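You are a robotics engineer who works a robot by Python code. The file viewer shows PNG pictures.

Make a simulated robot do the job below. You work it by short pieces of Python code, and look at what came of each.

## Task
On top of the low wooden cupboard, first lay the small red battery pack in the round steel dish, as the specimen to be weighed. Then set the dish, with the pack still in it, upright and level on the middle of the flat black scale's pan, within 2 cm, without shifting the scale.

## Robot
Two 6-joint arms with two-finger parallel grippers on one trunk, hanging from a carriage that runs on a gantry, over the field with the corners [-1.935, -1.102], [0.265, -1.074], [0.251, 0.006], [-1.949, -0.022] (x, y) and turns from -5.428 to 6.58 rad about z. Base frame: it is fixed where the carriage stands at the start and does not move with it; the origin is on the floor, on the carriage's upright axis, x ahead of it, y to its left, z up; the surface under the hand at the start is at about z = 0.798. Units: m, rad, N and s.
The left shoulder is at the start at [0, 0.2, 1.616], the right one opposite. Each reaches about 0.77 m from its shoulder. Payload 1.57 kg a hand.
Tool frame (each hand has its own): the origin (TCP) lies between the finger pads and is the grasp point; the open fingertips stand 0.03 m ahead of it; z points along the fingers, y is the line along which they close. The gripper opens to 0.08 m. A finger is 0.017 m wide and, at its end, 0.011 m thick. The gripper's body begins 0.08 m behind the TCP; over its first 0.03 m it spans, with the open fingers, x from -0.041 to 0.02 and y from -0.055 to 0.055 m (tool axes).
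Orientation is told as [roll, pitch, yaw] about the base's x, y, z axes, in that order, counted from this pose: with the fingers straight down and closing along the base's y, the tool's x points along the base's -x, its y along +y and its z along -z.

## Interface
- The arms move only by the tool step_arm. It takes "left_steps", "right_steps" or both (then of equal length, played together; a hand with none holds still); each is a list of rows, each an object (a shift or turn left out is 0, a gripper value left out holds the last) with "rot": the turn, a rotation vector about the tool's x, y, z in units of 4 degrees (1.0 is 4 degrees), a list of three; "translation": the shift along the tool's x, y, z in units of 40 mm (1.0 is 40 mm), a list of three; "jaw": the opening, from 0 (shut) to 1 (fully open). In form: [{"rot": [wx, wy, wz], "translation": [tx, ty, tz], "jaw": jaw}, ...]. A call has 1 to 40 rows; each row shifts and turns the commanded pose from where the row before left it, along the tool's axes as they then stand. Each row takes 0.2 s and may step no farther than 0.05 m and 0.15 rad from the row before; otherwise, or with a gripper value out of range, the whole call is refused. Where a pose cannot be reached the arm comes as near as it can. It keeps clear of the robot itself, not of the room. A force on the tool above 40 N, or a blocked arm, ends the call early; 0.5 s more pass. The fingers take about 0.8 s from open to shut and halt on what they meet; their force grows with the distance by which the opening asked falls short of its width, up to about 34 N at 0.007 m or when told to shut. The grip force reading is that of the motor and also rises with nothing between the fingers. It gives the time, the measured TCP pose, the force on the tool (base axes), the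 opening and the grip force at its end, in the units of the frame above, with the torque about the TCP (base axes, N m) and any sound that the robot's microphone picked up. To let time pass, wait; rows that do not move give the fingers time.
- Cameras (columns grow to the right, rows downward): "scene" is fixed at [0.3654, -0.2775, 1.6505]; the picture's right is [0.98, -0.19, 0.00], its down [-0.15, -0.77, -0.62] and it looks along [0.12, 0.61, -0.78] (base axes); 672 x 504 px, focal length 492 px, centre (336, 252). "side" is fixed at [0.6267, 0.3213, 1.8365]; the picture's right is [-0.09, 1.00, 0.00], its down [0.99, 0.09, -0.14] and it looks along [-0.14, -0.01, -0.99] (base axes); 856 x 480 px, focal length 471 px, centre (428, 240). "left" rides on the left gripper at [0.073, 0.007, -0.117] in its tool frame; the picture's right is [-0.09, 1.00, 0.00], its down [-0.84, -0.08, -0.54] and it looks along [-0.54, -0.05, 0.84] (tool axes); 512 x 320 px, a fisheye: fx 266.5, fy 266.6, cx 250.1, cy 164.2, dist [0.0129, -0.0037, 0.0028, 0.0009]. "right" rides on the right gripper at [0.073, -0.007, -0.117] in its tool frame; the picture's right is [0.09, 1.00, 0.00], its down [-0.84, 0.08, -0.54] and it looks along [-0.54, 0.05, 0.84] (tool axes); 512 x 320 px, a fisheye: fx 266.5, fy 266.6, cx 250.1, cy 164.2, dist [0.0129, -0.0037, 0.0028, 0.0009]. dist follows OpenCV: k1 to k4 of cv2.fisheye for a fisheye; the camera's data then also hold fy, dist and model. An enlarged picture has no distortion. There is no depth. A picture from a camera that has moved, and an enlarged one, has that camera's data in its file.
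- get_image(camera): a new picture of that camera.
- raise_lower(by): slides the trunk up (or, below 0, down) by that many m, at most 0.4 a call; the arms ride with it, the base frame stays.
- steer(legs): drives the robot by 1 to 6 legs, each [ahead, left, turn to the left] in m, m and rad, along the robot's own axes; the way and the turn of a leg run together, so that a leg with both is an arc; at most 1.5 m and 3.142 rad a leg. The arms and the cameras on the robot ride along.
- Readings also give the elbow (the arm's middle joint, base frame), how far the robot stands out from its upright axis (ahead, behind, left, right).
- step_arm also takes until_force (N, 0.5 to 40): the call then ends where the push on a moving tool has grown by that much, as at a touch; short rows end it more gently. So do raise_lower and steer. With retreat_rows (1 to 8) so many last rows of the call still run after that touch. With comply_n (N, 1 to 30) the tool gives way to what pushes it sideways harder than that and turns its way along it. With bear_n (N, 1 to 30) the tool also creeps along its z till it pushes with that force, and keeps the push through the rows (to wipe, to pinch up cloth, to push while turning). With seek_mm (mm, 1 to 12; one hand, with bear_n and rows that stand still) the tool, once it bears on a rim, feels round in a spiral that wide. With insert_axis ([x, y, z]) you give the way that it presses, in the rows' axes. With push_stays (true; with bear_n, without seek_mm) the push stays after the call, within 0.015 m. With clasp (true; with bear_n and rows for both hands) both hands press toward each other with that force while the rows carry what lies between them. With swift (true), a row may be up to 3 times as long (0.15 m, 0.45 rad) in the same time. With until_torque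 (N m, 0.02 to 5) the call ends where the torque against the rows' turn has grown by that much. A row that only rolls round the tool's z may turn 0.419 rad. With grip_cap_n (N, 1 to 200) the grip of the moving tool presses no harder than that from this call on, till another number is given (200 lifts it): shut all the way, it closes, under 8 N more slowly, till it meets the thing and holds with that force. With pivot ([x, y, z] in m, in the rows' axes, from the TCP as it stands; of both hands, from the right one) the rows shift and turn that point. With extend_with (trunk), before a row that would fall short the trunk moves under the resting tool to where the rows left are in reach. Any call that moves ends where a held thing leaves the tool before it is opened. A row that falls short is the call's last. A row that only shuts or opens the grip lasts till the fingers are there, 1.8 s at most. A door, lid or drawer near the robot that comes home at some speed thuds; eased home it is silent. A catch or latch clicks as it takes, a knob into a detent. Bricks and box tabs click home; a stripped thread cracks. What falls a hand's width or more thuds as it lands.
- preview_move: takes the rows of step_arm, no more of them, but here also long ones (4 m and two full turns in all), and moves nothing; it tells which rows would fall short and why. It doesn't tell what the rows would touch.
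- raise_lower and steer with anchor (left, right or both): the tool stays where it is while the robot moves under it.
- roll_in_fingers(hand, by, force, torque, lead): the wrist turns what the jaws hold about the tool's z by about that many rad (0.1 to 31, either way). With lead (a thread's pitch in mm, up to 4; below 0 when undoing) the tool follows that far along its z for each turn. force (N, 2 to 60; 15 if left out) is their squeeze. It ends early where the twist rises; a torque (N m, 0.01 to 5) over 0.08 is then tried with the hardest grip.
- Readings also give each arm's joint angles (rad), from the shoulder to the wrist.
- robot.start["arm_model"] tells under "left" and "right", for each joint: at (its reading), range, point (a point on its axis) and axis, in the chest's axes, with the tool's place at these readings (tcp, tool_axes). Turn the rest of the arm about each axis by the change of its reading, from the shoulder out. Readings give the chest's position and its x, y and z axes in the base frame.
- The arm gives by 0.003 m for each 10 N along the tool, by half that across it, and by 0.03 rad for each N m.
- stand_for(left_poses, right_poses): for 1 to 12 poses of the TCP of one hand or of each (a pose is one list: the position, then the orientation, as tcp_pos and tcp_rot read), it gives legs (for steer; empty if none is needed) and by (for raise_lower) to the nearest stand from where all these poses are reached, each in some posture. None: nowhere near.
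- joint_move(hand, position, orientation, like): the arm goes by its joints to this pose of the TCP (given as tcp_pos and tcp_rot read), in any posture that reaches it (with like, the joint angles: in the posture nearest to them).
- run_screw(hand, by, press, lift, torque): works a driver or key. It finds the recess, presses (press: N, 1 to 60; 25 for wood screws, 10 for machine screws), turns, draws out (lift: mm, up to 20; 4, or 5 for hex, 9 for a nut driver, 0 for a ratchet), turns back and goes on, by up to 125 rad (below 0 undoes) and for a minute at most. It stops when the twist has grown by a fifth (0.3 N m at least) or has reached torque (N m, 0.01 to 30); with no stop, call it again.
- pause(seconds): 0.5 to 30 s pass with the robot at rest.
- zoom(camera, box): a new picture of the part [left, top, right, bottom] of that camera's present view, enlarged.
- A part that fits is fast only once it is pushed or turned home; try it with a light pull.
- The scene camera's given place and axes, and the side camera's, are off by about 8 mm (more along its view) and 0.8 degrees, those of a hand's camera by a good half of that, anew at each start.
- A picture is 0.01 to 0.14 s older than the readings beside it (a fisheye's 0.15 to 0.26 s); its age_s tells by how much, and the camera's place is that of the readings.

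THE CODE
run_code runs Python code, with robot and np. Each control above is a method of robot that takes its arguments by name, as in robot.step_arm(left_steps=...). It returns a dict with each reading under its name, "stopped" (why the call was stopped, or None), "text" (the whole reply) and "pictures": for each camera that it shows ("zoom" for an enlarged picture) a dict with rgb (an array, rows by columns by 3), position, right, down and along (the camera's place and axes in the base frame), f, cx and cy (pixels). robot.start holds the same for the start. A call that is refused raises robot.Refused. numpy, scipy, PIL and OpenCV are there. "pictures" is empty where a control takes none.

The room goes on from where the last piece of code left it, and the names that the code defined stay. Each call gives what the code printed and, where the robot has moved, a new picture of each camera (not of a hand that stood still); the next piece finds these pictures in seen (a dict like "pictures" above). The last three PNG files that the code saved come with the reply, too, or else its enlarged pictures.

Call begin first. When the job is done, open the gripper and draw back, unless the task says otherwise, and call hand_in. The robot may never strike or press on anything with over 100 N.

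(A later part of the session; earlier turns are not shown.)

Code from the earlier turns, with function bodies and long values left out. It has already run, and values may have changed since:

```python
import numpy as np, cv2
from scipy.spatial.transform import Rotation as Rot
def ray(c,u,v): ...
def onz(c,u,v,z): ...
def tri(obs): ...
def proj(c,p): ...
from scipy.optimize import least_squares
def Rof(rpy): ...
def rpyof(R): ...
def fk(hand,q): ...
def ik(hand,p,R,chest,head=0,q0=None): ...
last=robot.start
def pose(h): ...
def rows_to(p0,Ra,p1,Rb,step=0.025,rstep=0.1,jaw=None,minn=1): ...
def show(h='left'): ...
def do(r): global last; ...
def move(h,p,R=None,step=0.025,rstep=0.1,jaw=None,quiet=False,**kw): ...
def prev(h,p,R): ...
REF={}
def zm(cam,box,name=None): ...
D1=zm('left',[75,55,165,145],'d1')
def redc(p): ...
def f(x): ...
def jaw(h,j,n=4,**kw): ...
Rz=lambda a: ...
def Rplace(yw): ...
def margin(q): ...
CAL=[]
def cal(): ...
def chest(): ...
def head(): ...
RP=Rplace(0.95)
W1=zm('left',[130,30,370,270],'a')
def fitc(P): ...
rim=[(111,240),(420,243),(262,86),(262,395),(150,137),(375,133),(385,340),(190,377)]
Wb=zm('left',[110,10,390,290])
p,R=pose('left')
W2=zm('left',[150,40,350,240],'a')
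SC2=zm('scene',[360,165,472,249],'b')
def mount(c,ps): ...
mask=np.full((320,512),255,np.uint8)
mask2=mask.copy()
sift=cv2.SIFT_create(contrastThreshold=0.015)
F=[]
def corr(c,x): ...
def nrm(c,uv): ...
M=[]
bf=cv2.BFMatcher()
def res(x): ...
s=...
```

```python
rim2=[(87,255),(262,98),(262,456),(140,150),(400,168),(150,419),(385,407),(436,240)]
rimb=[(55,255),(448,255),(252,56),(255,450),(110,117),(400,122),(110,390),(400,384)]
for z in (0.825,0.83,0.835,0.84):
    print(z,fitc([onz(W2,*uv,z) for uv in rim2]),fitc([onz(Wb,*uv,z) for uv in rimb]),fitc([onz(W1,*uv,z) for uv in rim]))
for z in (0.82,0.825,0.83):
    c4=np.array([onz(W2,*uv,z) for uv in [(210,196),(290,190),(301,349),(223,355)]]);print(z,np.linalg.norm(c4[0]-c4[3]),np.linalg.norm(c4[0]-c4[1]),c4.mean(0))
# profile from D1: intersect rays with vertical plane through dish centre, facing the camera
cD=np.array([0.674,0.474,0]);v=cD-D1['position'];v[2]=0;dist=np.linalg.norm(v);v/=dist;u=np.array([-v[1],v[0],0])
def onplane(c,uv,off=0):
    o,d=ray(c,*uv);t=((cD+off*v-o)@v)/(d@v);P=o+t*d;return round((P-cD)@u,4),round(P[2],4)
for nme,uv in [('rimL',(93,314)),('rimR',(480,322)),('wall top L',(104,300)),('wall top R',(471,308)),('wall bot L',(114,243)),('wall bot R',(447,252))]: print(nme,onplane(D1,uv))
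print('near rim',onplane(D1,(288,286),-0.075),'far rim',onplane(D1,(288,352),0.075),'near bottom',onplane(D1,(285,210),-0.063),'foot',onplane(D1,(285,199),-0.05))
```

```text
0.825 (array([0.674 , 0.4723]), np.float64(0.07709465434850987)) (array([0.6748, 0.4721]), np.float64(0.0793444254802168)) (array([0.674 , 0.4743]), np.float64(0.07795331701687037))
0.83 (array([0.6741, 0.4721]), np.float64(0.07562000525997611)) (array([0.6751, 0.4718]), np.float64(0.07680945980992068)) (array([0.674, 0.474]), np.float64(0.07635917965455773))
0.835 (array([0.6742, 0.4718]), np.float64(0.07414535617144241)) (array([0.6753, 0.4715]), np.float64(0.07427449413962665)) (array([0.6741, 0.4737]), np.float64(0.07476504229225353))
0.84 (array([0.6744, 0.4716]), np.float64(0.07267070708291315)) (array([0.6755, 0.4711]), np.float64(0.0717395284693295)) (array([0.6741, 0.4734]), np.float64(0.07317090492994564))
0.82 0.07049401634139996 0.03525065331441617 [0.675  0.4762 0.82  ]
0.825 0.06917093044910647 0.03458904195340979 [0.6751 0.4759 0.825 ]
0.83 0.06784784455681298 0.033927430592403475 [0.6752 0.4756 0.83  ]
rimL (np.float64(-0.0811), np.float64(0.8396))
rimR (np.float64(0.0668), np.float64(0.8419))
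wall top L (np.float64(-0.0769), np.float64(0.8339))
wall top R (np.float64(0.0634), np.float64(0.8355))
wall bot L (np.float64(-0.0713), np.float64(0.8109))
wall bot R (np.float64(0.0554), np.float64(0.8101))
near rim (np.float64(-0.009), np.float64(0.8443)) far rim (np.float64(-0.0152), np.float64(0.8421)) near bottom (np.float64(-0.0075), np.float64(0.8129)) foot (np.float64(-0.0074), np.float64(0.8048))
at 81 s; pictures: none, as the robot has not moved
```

```python
print('plug',tri([(W2,400,10),(SC2,548,5)]),tri([(REF['side'],522,397),(REF['scene'],455,153)]),tri([(REF['side'],413,386),(REF['scene'],489,217)]))
DC=np.array([0.677,0.471,0])
def Rdish(az,tilt=np.radians(15.5)): return Rof([0,-tilt,az])@Rz(np.pi/2)
def Gd(c,az,z): return np.array([c[0]-0.072*np.cos(az),c[1]-0.072*np.sin(az),z])
print(Rdish(0.4))
for cz in (1.44,1.46,1.48):
    ch=np.array([0.235,-0.008,cz])
    for nme,c,az,z in [('dish',DC,0.3,0.846),('dish',DC,0.5,0.846),('dish',DC,0.5,0.87),('scale',[0.675,0.05],-0.3,0.865)]:
        q,e=ik('left',Gd(c,az,z),Rdish(az),ch,head(),[1,0.3,0,1,0,-.6,-1.5]);print(cz,nme,az,z,q.round(2),round(e,4))
```

```text
plug (array([0.7719, 0.5051, 0.8935]), [0.0087, 0.0087]) (array([0.7764, 0.5064, 0.9334]), [0.0055, 0.0055]) (array([0.7733, 0.3041, 0.9422]), [0.0052, 0.0052])
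[[-0.3894  0.8876  0.2461]
 [ 0.9211  0.3753  0.1041]
 [-0.      0.2672 -0.9636]]
1.44 dish 0.3 0.846 [ 1.22  0.38  0.    0.83  0.16 -0.96 -2.17] 0.0083
1.44 dish 0.5 0.846 [ 1.15  0.32  0.    0.92  0.08 -0.96 -1.86] 0.0083
1.44 dish 0.5 0.87 [ 1.15  0.26  0.    1.04  0.08 -0.96 -1.85] 0.0264
1.44 scale -0.3 0.865 [ 0.05 -0.11  0.    1.48 -0.01 -0.96 -1.52] 0.0321
1.46 dish 0.3 0.846 [ 1.22  0.42  0.    0.69  0.17 -0.88 -2.19] 0.0
1.46 dish 0.5 0.846 [ 1.15  0.36  0.    0.79  0.09 -0.89 -1.87] 0.0
1.46 dish 0.5 0.87 [ 1.15  0.31  0.    0.94  0.08 -0.96 -1.86] 0.0114
1.46 scale -0.3 0.865 [ 0.05 -0.06  0.    1.38 -0.02 -0.96 -1.51] 0.0209
1.48 dish 0.3 0.846 [ 1.22  0.59  0.    0.25  0.23 -0.61 -2.27] 0.0018
1.48 dish 0.5 0.846 [ 1.15  0.46  0.    0.5   0.1  -0.71 -1.89] 0.0
1.48 dish 0.5 0.87 [ 1.15  0.35  0.    0.84  0.08 -0.92 -1.86] 0.0
1.48 scale -0.3 0.865 [ 0.05 -0.01  0.    1.28 -0.02 -0.96 -1.51] 0.0089
at 81 s; pictures: none, as the robot has not moved
```

```python
do(robot.raise_lower(by=0.05));show()
az=0.4;RD=Rdish(az);rin=np.array([np.cos(az),np.sin(az),0])
GD=Gd(DC,az,0.846)
tgt=GD-0.006*rin;tgt[2]=chest()[2]-0.618
print(tgt,prev('left',tgt,RD))
move('left',tgt,RD,step=0.012,rstep=0.08,jaw=0.33)
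do(robot.raise_lower(by=-0.055,until_force=4));show()
V1=zm('left',[130,30,400,300],'a');zm('scene',[340,150,470,248],'b');zm('side',[420,280,580,390],'c')
```

```text
left pos [0.6691 0.4621 0.9995] rot [-0.004  0.525 -2.19 ] F [-0.5, 0.1, 0.3] T [-0.02, 0.02, 0.01] w 0.0798 gf 0.0 q [0.986, 0.347, 0.0, 0.948, -0.257, -0.817, -2.642] stopped None chest [0.2351, -0.0077, 1.5639] [0.2319, -0.0111, -0.403]
[0.6052 0.4406 0.9459] every row is in reach
left pos [0.6055 0.4416 0.9472] rot [ 0.265  0.005 -1.167] F [-0.4, 0.1, 0.3] T [0.01, -0.05, -0.01] w 0.027 gf 0.0 q [1.192, 0.374, 0.0, 0.756, 0.126, -0.887, -2.026] stopped None chest [0.2351, -0.0076, 1.5639] [0.2319, -0.0111, -0.403]
left pos [0.606  0.4418 0.8894] rot [ 0.265  0.005 -1.167] F [0.3, -0.2, -0.8] T [0.0, 0.01, -0.01] w 0.027 gf 0.1 q [1.192, 0.38, 0.0, 0.733, 0.126, -0.871, -2.03] stopped None chest [0.2358, -0.0067, 1.5111] [0.2319, -0.0111, -0.403]
at 89 s; pictures: scene, right, left, side, a.png, b.png, c.png
```

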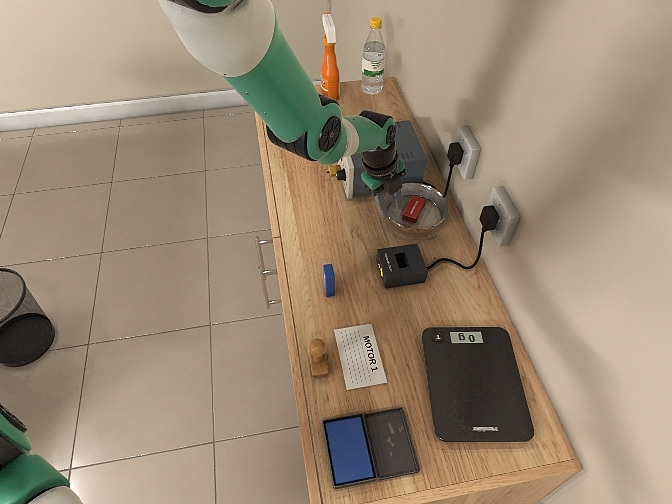

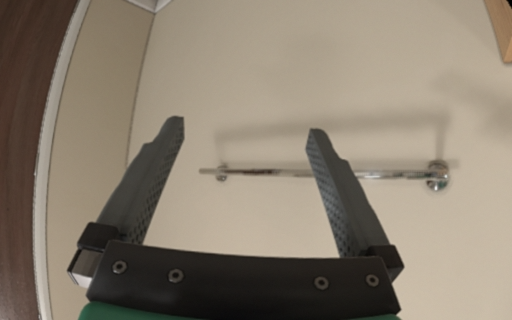

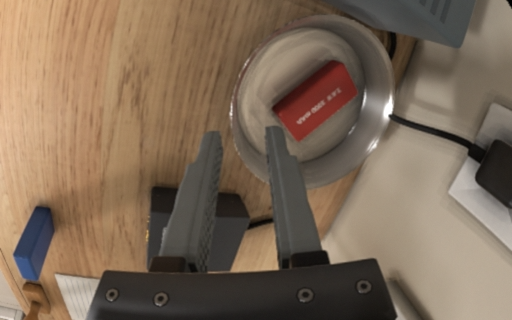

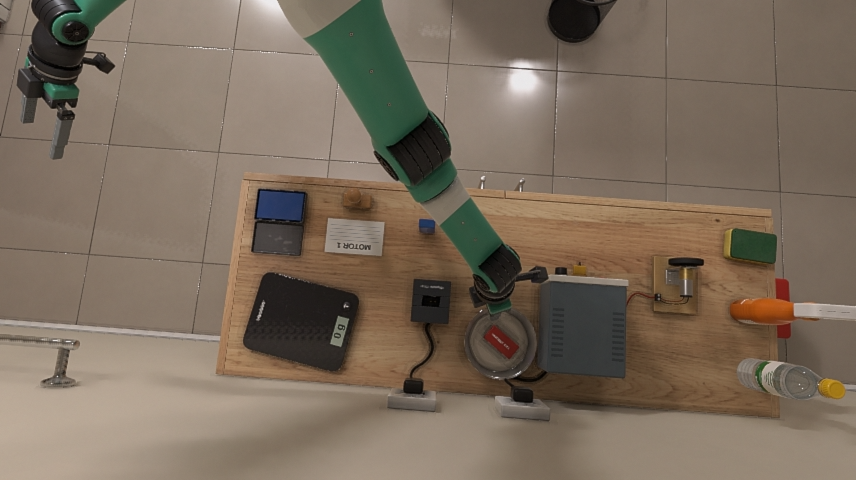

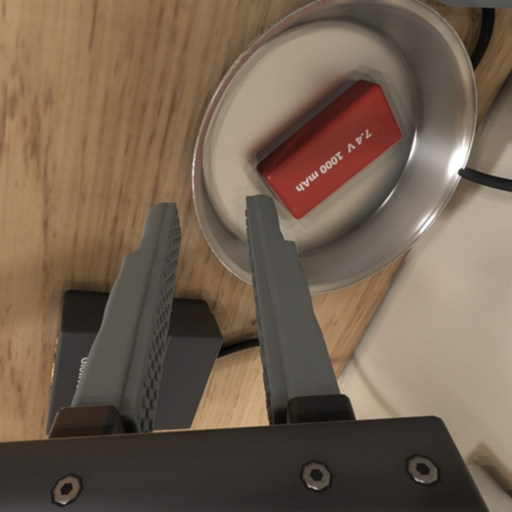

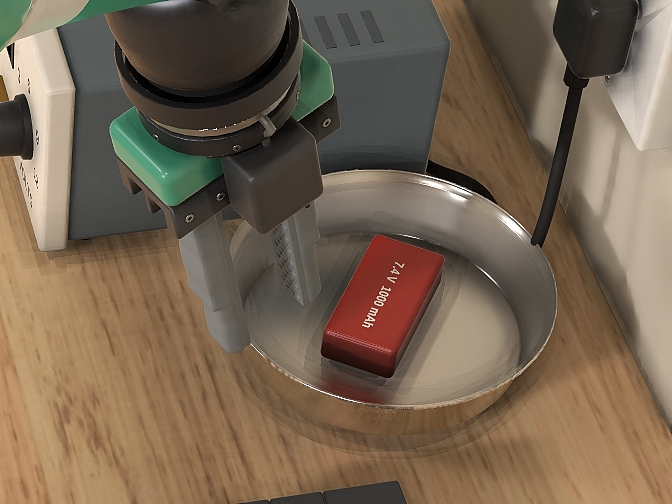

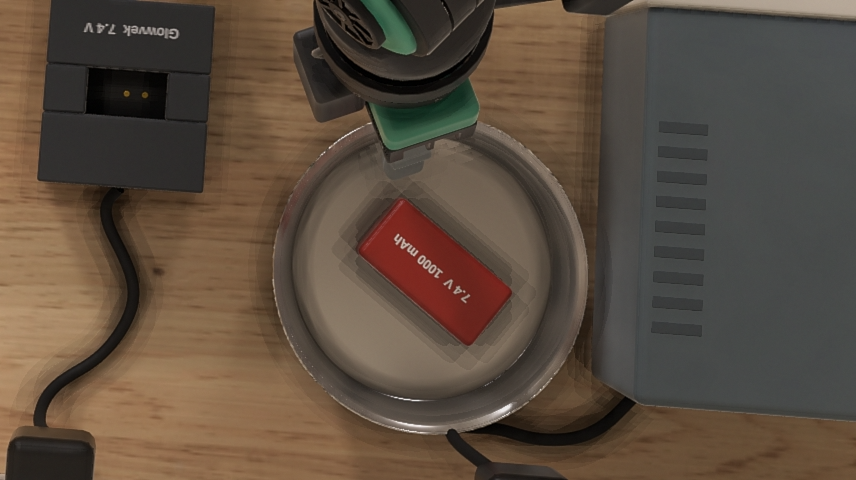

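```python
for z in (0.83,0.835,0.84): print(z,fitc([onz(V1,*uv,z) for uv in [(192,170),(322,292),(477,110),(240,55),(410,247),(215,250),(460,35)]]))
jaw('left',0.29,2)
do(robot.raise_lower(by=-0.022,until_force=2.5));show()
zm('left',[130,30,400,300],'a')
if not last['stopped']:
    p,R=pose('left')
    do(robot.raise_lower(by=0.853-p[2],until_force=2.5));show()
V2=zm('left',[130,30,400,300],'b');zm('scene',[340,150,470,248],'c')
```

```text
0.83 (array([0.682, 0.464]), np.float64(0.0769050584487105))
0.835 (array([0.6784, 0.465 ]), np.float64(0.07472520985322299))
0.84 (array([0.6748, 0.466 ]), np.float64(0.07254536125774298))
left pos [0.606  0.4418 0.8895] rot [ 0.265  0.005 -1.167] F [-0.6, -0.8, -1.2] T [0.0, -0.03, -0.02] w 0.0232 gf 0.0 q [1.192, 0.38, 0.0, 0.735, 0.126, -0.871, -2.03] stopped None chest [0.2358, -0.0067, 1.5111] [0.2319, -0.0111, -0.403]
left pos [0.6062 0.4411 0.869 ] rot [ 0.265  0.005 -1.167] F [0.9, 0.4, 0.2] T [0.04, 0.04, -0.02] w 0.0232 gf 0.0 q [1.192, 0.372, 0.0, 0.761, 0.124, -0.888, -2.026] stopped None chest [0.2342, -0.0082, 1.4877] [0.2319, -0.0111, -0.403]
left pos [0.6069 0.4419 0.8529] rot [ 0.265  0.005 -1.167] F [0.2, 0.1, -0.5] T [0.02, 0.0, 0.02] w 0.0232 gf 0.1 q [1.192, 0.38, 0.0, 0.735, 0.126, -0.871, -2.028] stopped None chest [0.2349, -0.0075, 1.4715] [0.2319, -0.0111, -0.403]
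at 93 s; pictures: scene, right, left, side, a.png, b.png, c.png
```

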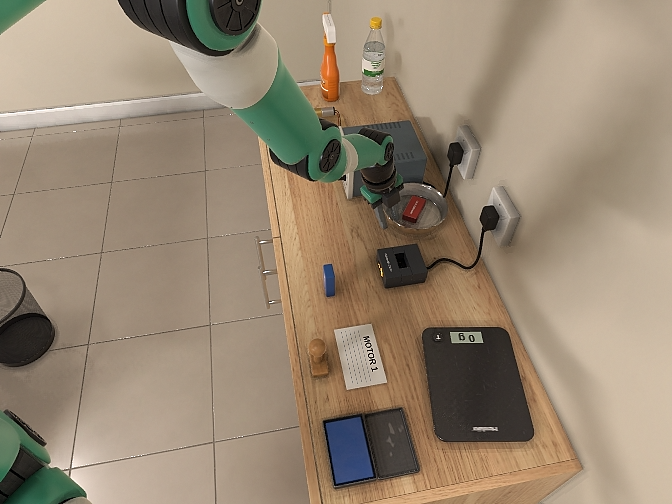

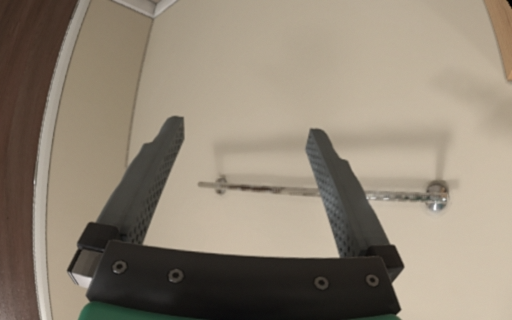

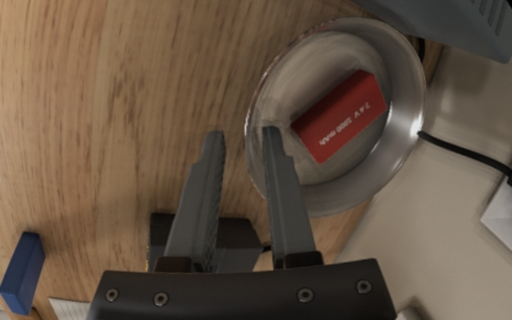

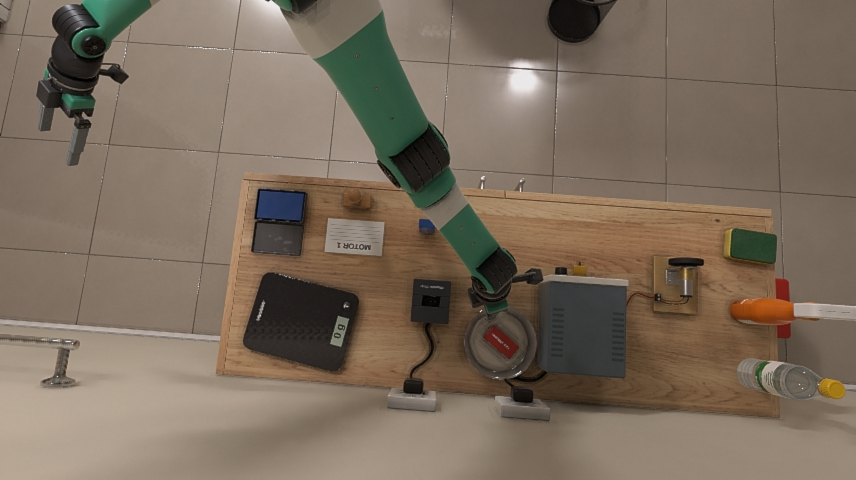

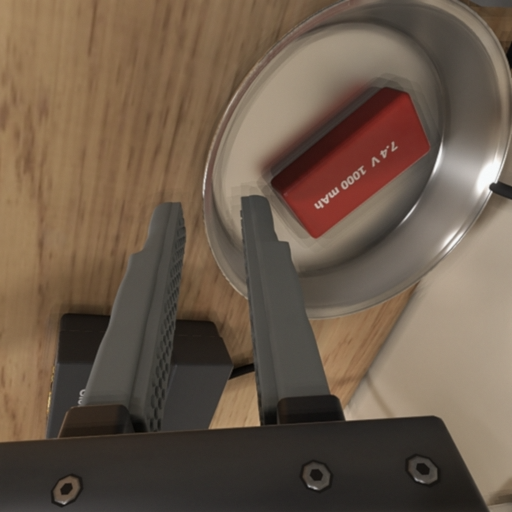

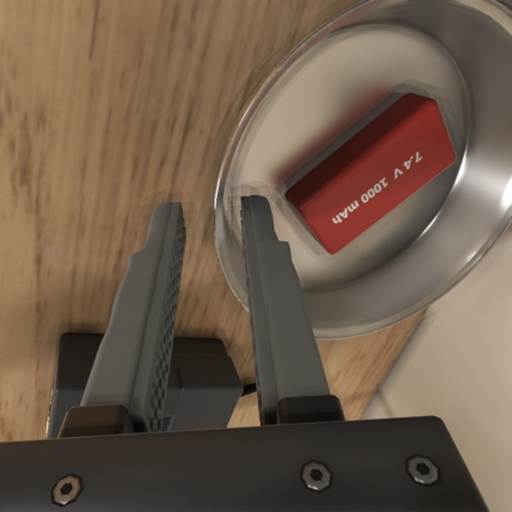

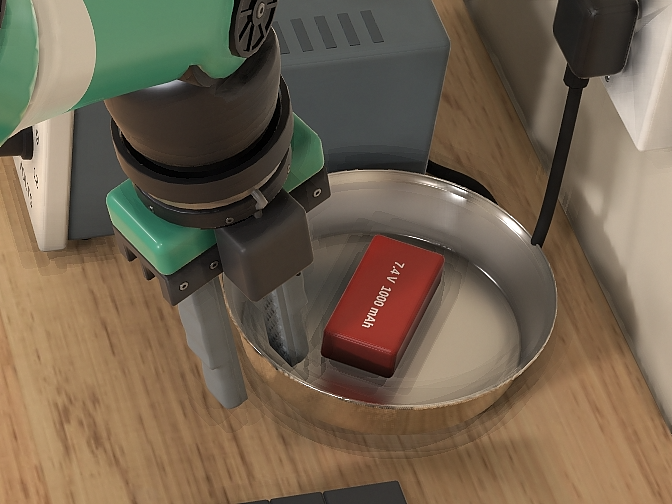

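```python
move('left',[0.6105,0.443,0.8465],RD,step=0.002,until_force=2.5)
do(robot.pause(seconds=1.0));F0=last['left_mean force'] if 'left_mean force' in last else None;print(F0)
V3=zm('left',[130,0,450,320],'a')
for j in (0.2,0.12): jaw('left',j,2,grip_cap_n=200)
jaw('left',0.0,4)
V4=zm('left',[130,0,450,320],'b');SC3=zm('scene',[340,150,470,248],'c')
print(last['text'])
```

```text
left pos [0.6094 0.4423 0.8455] rot [ 0.272 -0.002 -1.167] F [-0.6, -0.9, 0.4] T [-0.02, -0.01, 0.0] w 0.0232 gf 0.1 q [1.19, 0.415, 0.0, 0.646, 0.141, -0.813, -2.042] stopped None chest [0.2346, -0.0075, 1.4695] [0.2319, -0.0111, -0.403]
[0.04, -0.02, 0.25]
left pos [0.6093 0.4423 0.8454] rot [ 0.272 -0.002 -1.167] F [0.2, -0.1, -0.1] T [0.02, 0.01, 0.02] w 0.016 gf 0.1 q [1.19, 0.415, 0.0, 0.644, 0.141, -0.812, -2.042] stopped None chest [0.2346, -0.0075, 1.4696] [0.2319, -0.0111, -0.403]
left pos [0.6093 0.4431 0.8455] rot [ 0.273 -0.002 -1.168] F [1.4, 0.5, 0.8] T [0.01, -0.05, -0.04] w 0.0099 gf 0.4 q [1.19, 0.415, 0.0, 0.646, 0.143, -0.812, -2.044] stopped None chest [0.2348, -0.0074, 1.4696] [0.2319, -0.0111, -0.403]
left pos [0.6104 0.4419 0.847 ] rot [ 0.3    0.001 -1.177] F [-0.9, -3.3, 6.5] T [0.37, -0.72, -0.26] w 0.0046 gf 33.9 q [1.196, 0.389, 0.0, 0.688, 0.157, -0.806, -2.065] stopped None chest [0.2348, -0.0076, 1.4696] [0.2319, -0.0111, -0.403]
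time: 98.5
left_tcp_pos: [0.6104, 0.4419, 0.847]
left_tcp_rot: [0.3, 0.001, -1.177]
left_contact_force: [-0.9, -3.3, 6.5]
left_mean force: [0.1, -2.06, 5.02]
left_wrist_torque: [0.37, -0.72, -0.26]
left_width: 0.0046
left_gripper_force: 33.9
left_joint angles: [1.196, 0.389, 0.0, 0.688, 0.157, -0.806, -2.065]
left_elbow: [0.4144, 0.2783, 1.2018]
right_tcp_pos: [0.3661, -0.3888, 1.0069]
right_tcp_rot: [0.004, -0.9, -0.756]
right_contact_force: [0.6, 1.0, -0.5]
right_mean force: [-0.1, -0.04, -0.13]
right_wrist_torque: [0.0, 0.01, 0.0]
right_width: 0.0801
right_gripper_force: 0.0
right_joint angles: [0.374, -0.522, 0.0, 2.047, 0.033, -0.627, -0.038]
right_elbow: [0.0705, -0.106, 1.192]
left joints allow a turn about the tool's z of: [0.873, -5.061]
trunk travel left (down, up): [-0.47, 0.166]
robot x, y, heading: [0.2319, -0.0111, -0.403]
stands out: [0.314, 0.179, 0.612, 0.359]
chest position: [0.2348, -0.0076, 1.4696]
chest axes: [[0.9206, -0.3904, 0.0003], [0.3904, 0.9206, 0.0], [-0.0002, 0.0001, 1.0]]
at 99 s; pictures: scene, left, side, a.png, b.png, c.png
```

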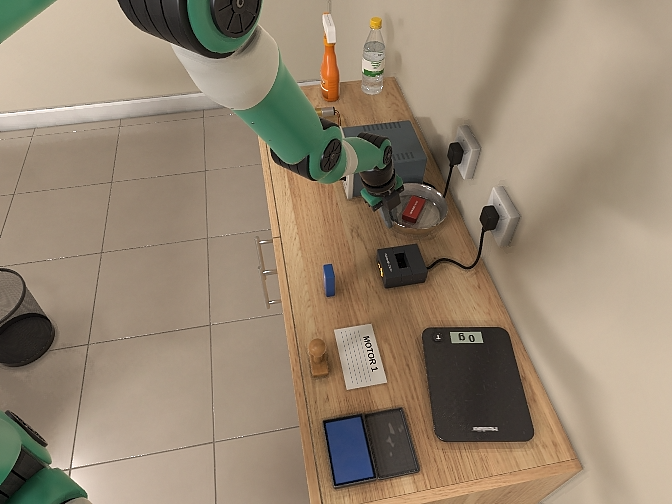

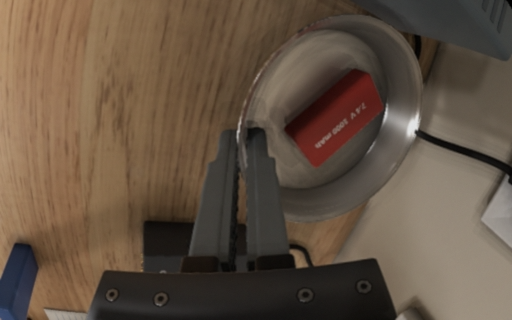

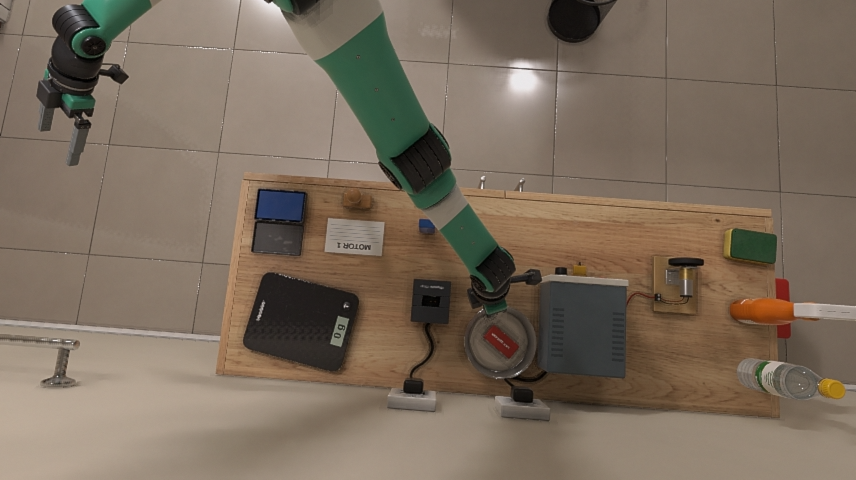

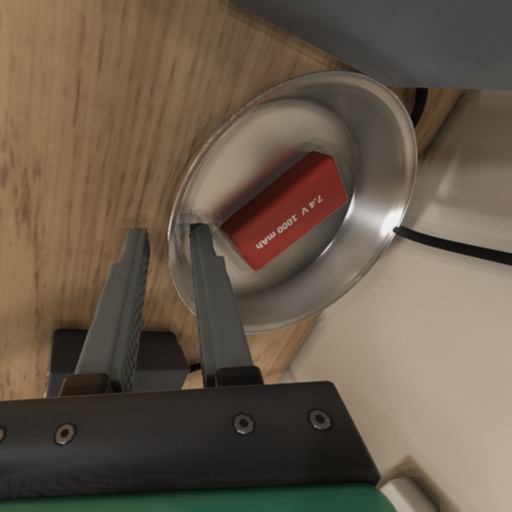

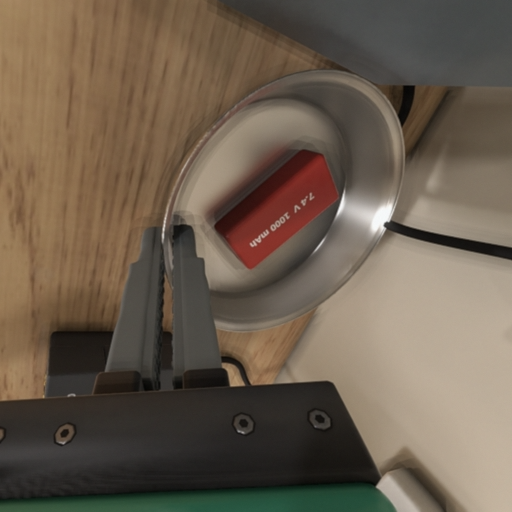

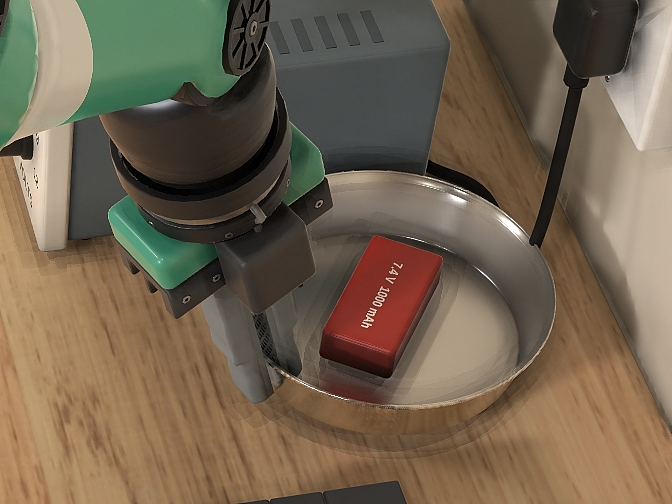

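```python
def rel(h,t=(0,0,0),r=(0,0,0),n=2,hold=2,**kw):
    p,R=pose(h)
    rows=[{'translation':(R.T@np.array(t,float)/n/0.04).tolist(),'rot':(np.array(r,float)/4/n).tolist()}]*n+[{}]*hold
    do(robot.step_arm(**{h+'_steps':rows},**kw))
def st():
    p,R=pose('left');print('pos',p,'tilt',round(np.degrees(np.arccos(-R[2,2])),1),'Ttool',R.T@np.array(last['left_wrist_torque']),'F',last.get('left_mean force',last['left_contact_force']),'w',last['left_width'],last['stopped'],last['left_joint angles'])
for k in range(4):
    rel('left',r=(-2,0,0),hold=3,pivot=[0,0,0.015]);st()
    if (pose('left')[1].T@np.array(last['left_wrist_torque']))[0]>-0.15:break
zm('left',[130,0,450,320],'b');zm('scene',[340,150,470,248],'c')
```

```text
pos [0.6103 0.4421 0.8462] tilt 18.7 Ttool [-0.5147  0.0129  0.2445] F [1.06, -1.97, 3.42] w 0.0042 None [1.203, 0.363, 0.0, 0.721, 0.176, -0.791, -2.086]
pos [0.61   0.4419 0.8459] tilt 19.6 Ttool [-0.0189 -0.0203  0.1945] F [2.12, -2.0, 1.32] w 0.0041 None [1.21, 0.351, 0.0, 0.733, 0.192, -0.78, -2.1]
at 101 s; pictures: scene, side, b.png, c.png
```

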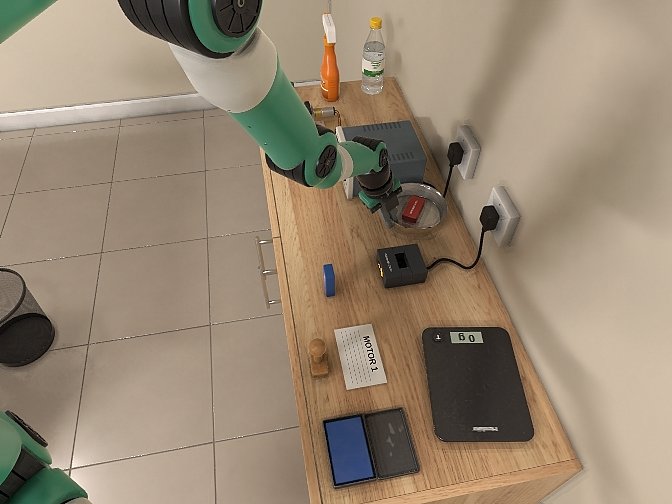

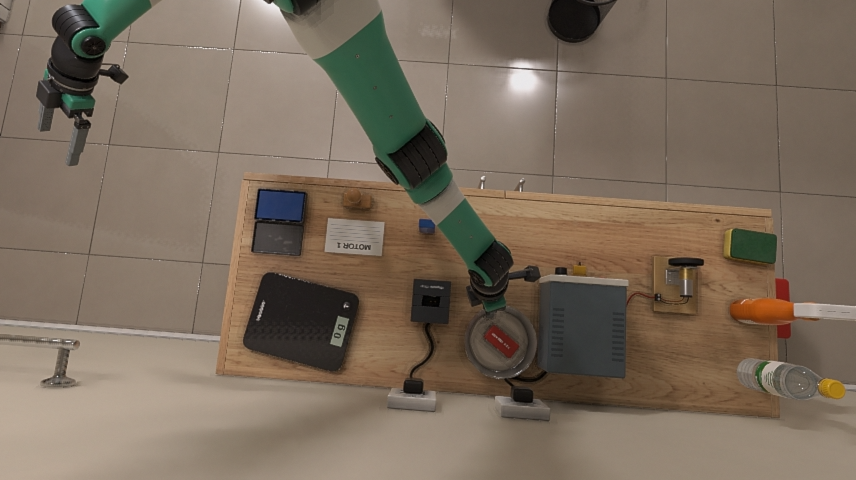

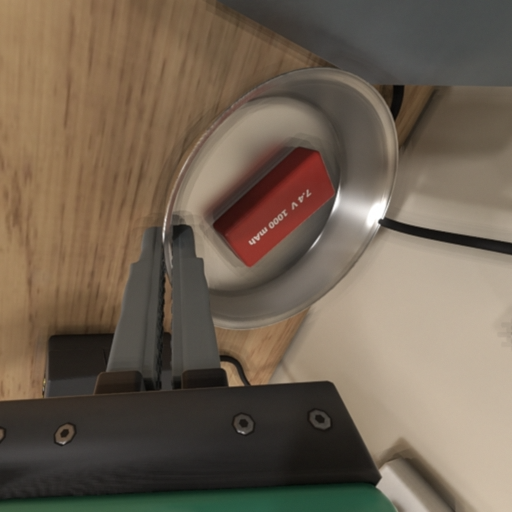

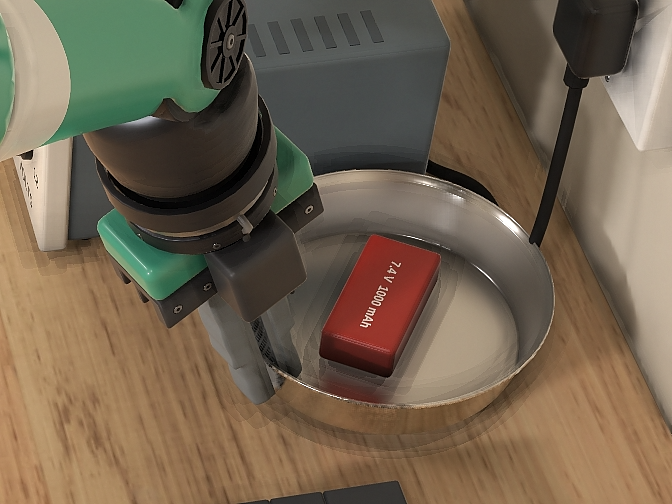

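```python
GL=pose('left');VL=zm('left',[130,0,450,320]);SDL=zm('side',[420,280,580,390])
rel('left',t=(0,0,0.012),n=4,hold=4);st()
zm('left',[130,0,450,320],'a')
rel('left',t=(-0.02,-0.012,0.004),n=4,hold=3);st()
do(robot.raise_lower(by=0.085));show()
do(robot.pause(seconds=1.0));st()
V5=zm('left',[130,0,450,320],'b');zm('scene',[330,120,480,233],'c')
```

```text
pos [0.609  0.4424 0.8575] tilt 19.8 Ttool [ 0.2624 -0.0211 -0.0299] F [0.17, 0.09, -3.37] w 0.0039 None [1.21, 0.307, 0.0, 0.869, 0.182, -0.867, -2.075]
pos [0.5871 0.4315 0.8616] tilt 19.8 Ttool [0.2469 0.0068 0.0014] F [-0.15, 0.14, -3.76] w 0.0039 None [1.236, 0.201, 0.0, 1.047, 0.18, -0.944, -2.089]
left pos [0.5889 0.4287 0.946 ] rot [ 0.345 -0.004 -1.17 ] F [-0.5, 0.1, -3.3] T [-0.13, 0.24, -0.01] w 0.0039 gf 34.0 q [1.232, 0.199, 0.0, 1.052, 0.18, -0.946, -2.084] stopped None chest [0.2339, -0.0089, 1.5536] [0.2319, -0.0111, -0.403]
pos [0.5889 0.4287 0.9461] tilt 19.8 Ttool [ 0.2809 -0.0171 -0.018 ] F [0.19, 0.19, -3.9] w 0.0039 None [1.232, 0.199, 0.0, 1.054, 0.18, -0.946, -2.084]
at 107 s; pictures: scene, right, left, side, a.png, b.png, c.png
```

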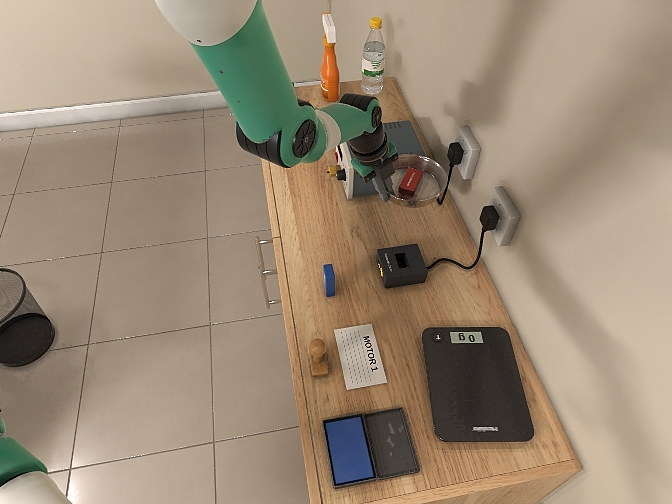

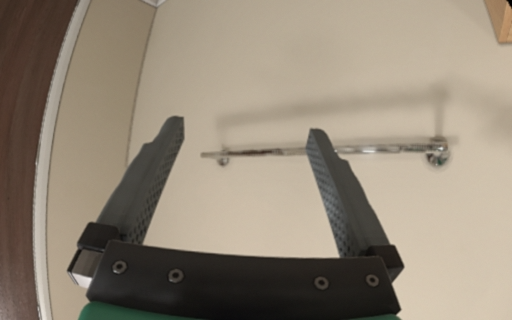

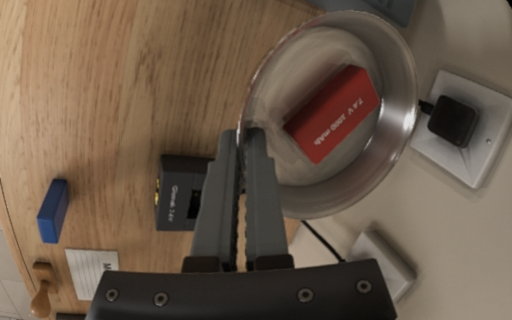

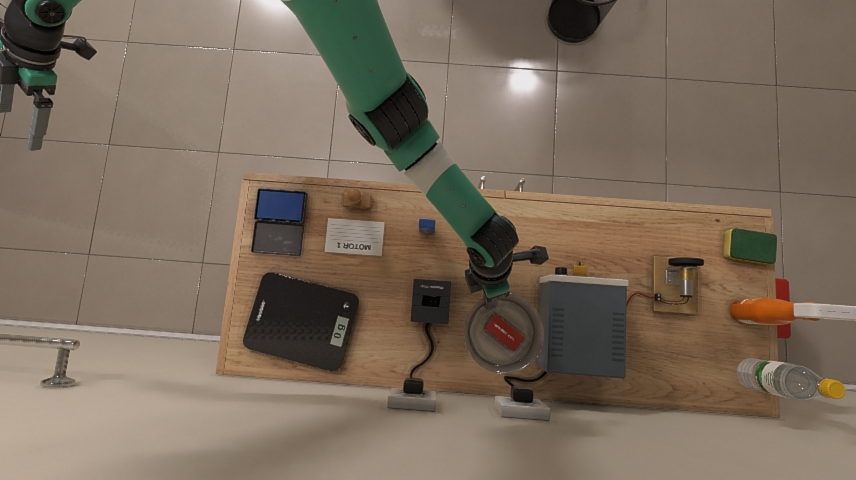

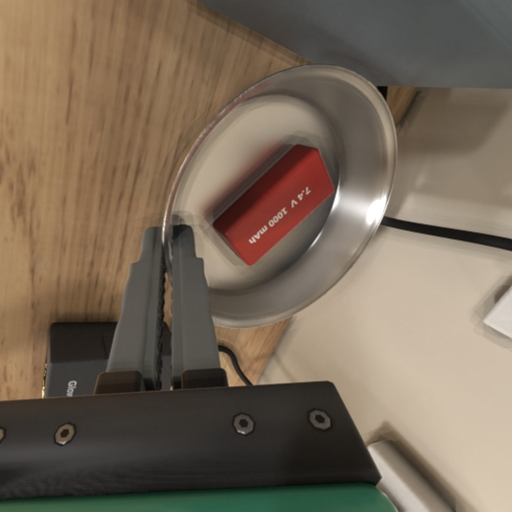

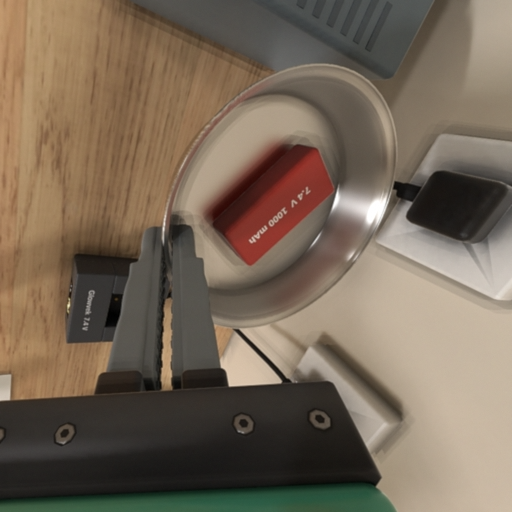

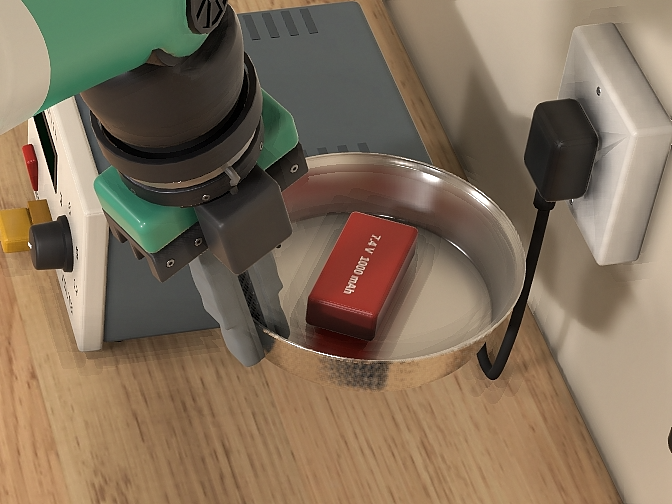

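```python
pL,RL=GL
def Raz(a): return Rz(a-0.4)@RL
def tcp_for(c,a,z): return np.array([c[0]-0.071*np.cos(a),c[1]-0.071*np.sin(a),z])
for dz in (-0.63,-0.645,-0.66):
    print(dz)
    for c,a in [((0.65,0.455),0.4),((0.645,0.35),0.3),((0.645,0.25),0.15),((0.645,0.15),0.0),((0.672,0.042),-0.2)]:
        q,e=ik('left',tcp_for(c,a,chest()[2]+dz),Raz(a),chest(),head(),last['left_joint angles']);print('  ',c,q.round(2),round(e,4))
```

```text
-0.63
   (0.65, 0.455) [ 1.24  0.24  0.    0.88  0.2  -0.82 -2.12] 0.0
   (0.645, 0.35) [ 1.   -0.02  0.    1.23  0.13 -0.89 -1.94] 0.0
   (0.645, 0.25) [ 0.68 -0.15  0.    1.37  0.06 -0.88 -1.73] 0.0
   (0.645, 0.15) [ 0.27 -0.18  0.    1.39 -0.05 -0.87 -1.42] 0.0
   (0.672, 0.042) [-0.04 -0.    0.    1.21 -0.1  -0.88 -1.28] 0.0
-0.645
   (0.65, 0.455) [ 1.24  0.3   0.    0.71  0.22 -0.71 -2.15] 0.0
   (0.645, 0.35) [ 1.    0.01  0.    1.12  0.14 -0.81 -1.96] 0.0
   (0.645, 0.25) [ 0.68 -0.12  0.    1.26  0.06 -0.8  -1.74] 0.0
   (0.645, 0.15) [ 0.27 -0.15  0.    1.29 -0.06 -0.8  -1.41] 0.0
   (0.672, 0.042) [-0.04  0.03  0.    1.1  -0.11 -0.8  -1.27] 0.0
-0.66
   (0.65, 0.455) [ 1.24  0.41  0.    0.42  0.29 -0.54 -2.23] 0.0
   (0.645, 0.35) [ 1.    0.05  0.    1.    0.16 -0.72 -1.98] 0.0
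   (0.645, 0.25) [ 0.68 -0.09  0.    1.15  0.07 -0.73 -1.75] 0.0
   (0.645, 0.15) [ 0.27 -0.11  0.    1.18 -0.06 -0.73 -1.41] 0.0
   (0.672, 0.042) [-0.04  0.07  0.    0.97 -0.12 -0.71 -1.25] 0.0
at 107 s; pictures: none, as the robot has not moved
```

```python
p,R=pose('left')
do(robot.raise_lower(by=0.02))
zc=chest()[2]-0.635;print(zc)
p,R=pose('left');rows=[]
for c,a in [((0.645,0.445),0.4),((0.64,0.35),0.3),((0.64,0.25),0.15),((0.645,0.15),0.0),((0.672,0.042),-0.2)]:
    p1,R1=tcp_for(c,a,zc),Raz(a);rows+=rows_to(p,R,p1,R1,step=0.014,rstep=0.04);p,R=p1,R1
print(len(rows),robot.preview_move(left_steps=rows)['text'])
if len(rows)<=40:
    do(robot.step_arm(left_steps=rows));show()
V6=zm('left',[110,0,450,320],'a');SD6=zm('side',[200,240,410,380],'b');SC6=zm('scene',[370,270,580,450],'c')
```

```text
0.9391
32 every row is in reach
left pos [0.6009 0.0574 0.9367] rot [ 0.341  0.004 -1.779] F [0.3, -0.2, -2.9] T [0.05, 0.3, 0.01] w 0.0039 gf 33.8 q [-0.052, 0.005, 0.0, 1.166, -0.115, -0.846, -1.262] stopped None chest [0.2346, -0.0084, 1.574] [0.2319, -0.0111, -0.403]
at 115 s; pictures: scene, right, left, side, a.png, b.png, c.png
```

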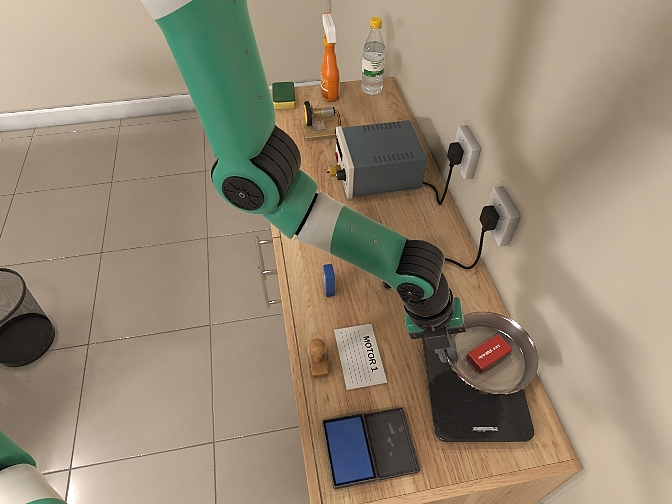

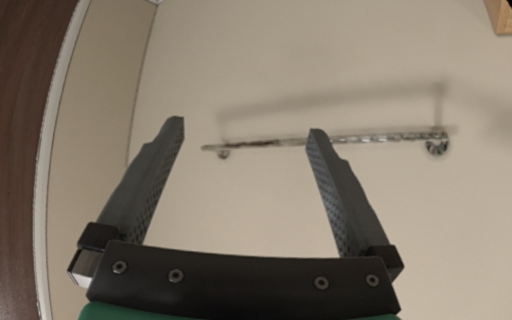

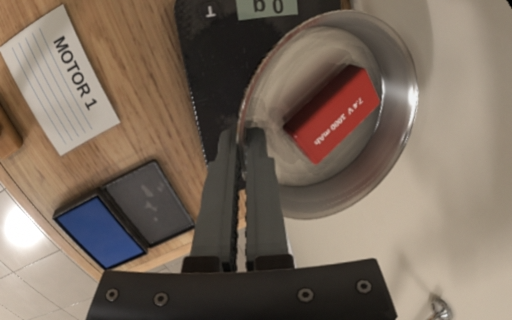

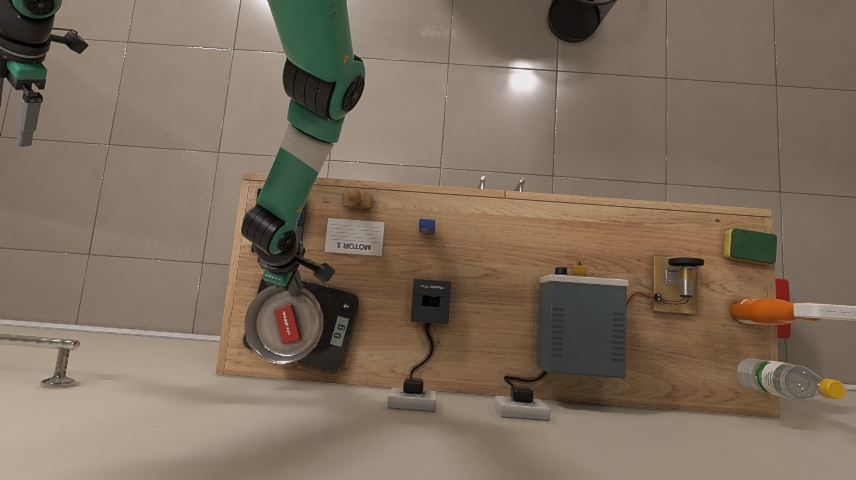

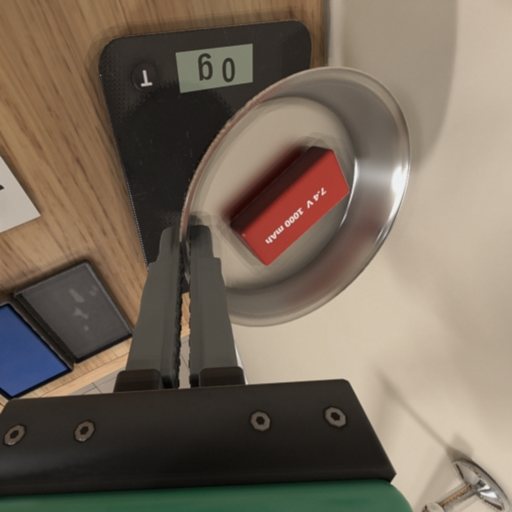

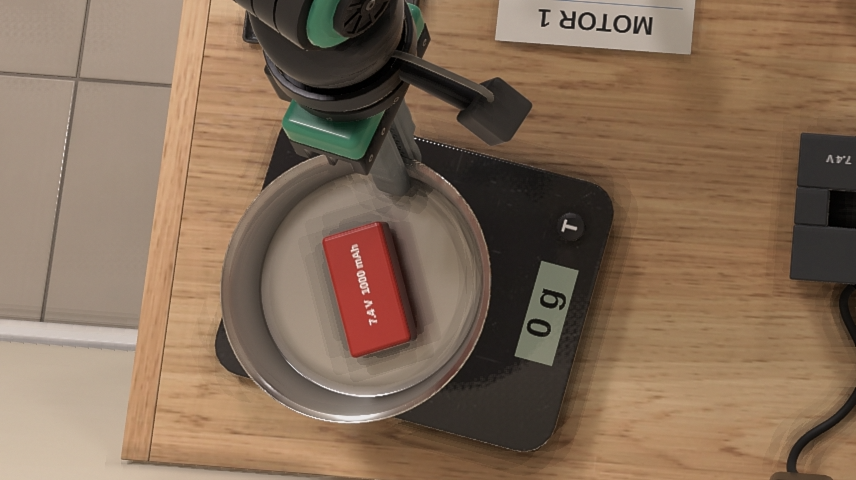

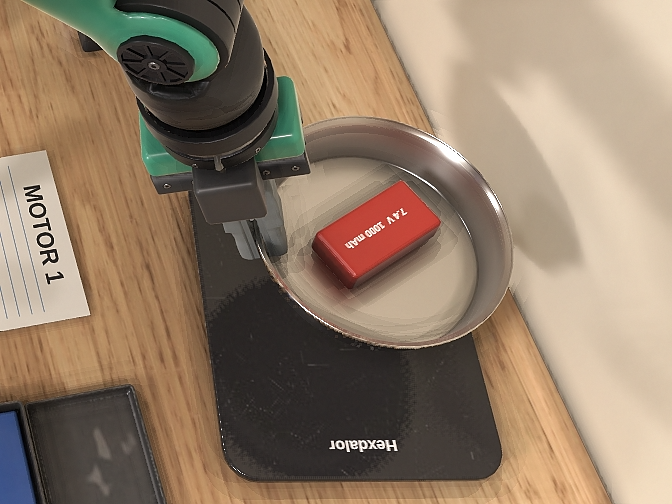

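```python
do(robot.raise_lower(by=-0.05,until_force=2.5));show()
SD7=zm('side',[200,260,410,380],'a');SC7=zm('scene',[385,315,565,450],'b')
print(tri([(REF['scale_side'],594,184),(REF['scale_scene'],198,82)]),tri([(V6,145,78),(SD6,570,227)]))
```

```text
left pos [0.6012 0.0566 0.887 ] rot [ 0.339  0.005 -1.777] F [0.0, -0.7, -3.7] T [0.05, 0.29, 0.01] w 0.0039 gf 34.3 q [-0.054, 0.016, 0.0, 1.133, -0.117, -0.824, -1.258] stopped None chest [0.2352, -0.0073, 1.5284] [0.2319, -0.0111, -0.403]
(array([0.641 , 0.1416, 0.8005]), [0.0052, 0.0052]) (array([0.6404, 0.1329, 0.7614]), [0.0053, 0.0053])
at 119 s; pictures: scene, right, left, side, a.png, b.png
```

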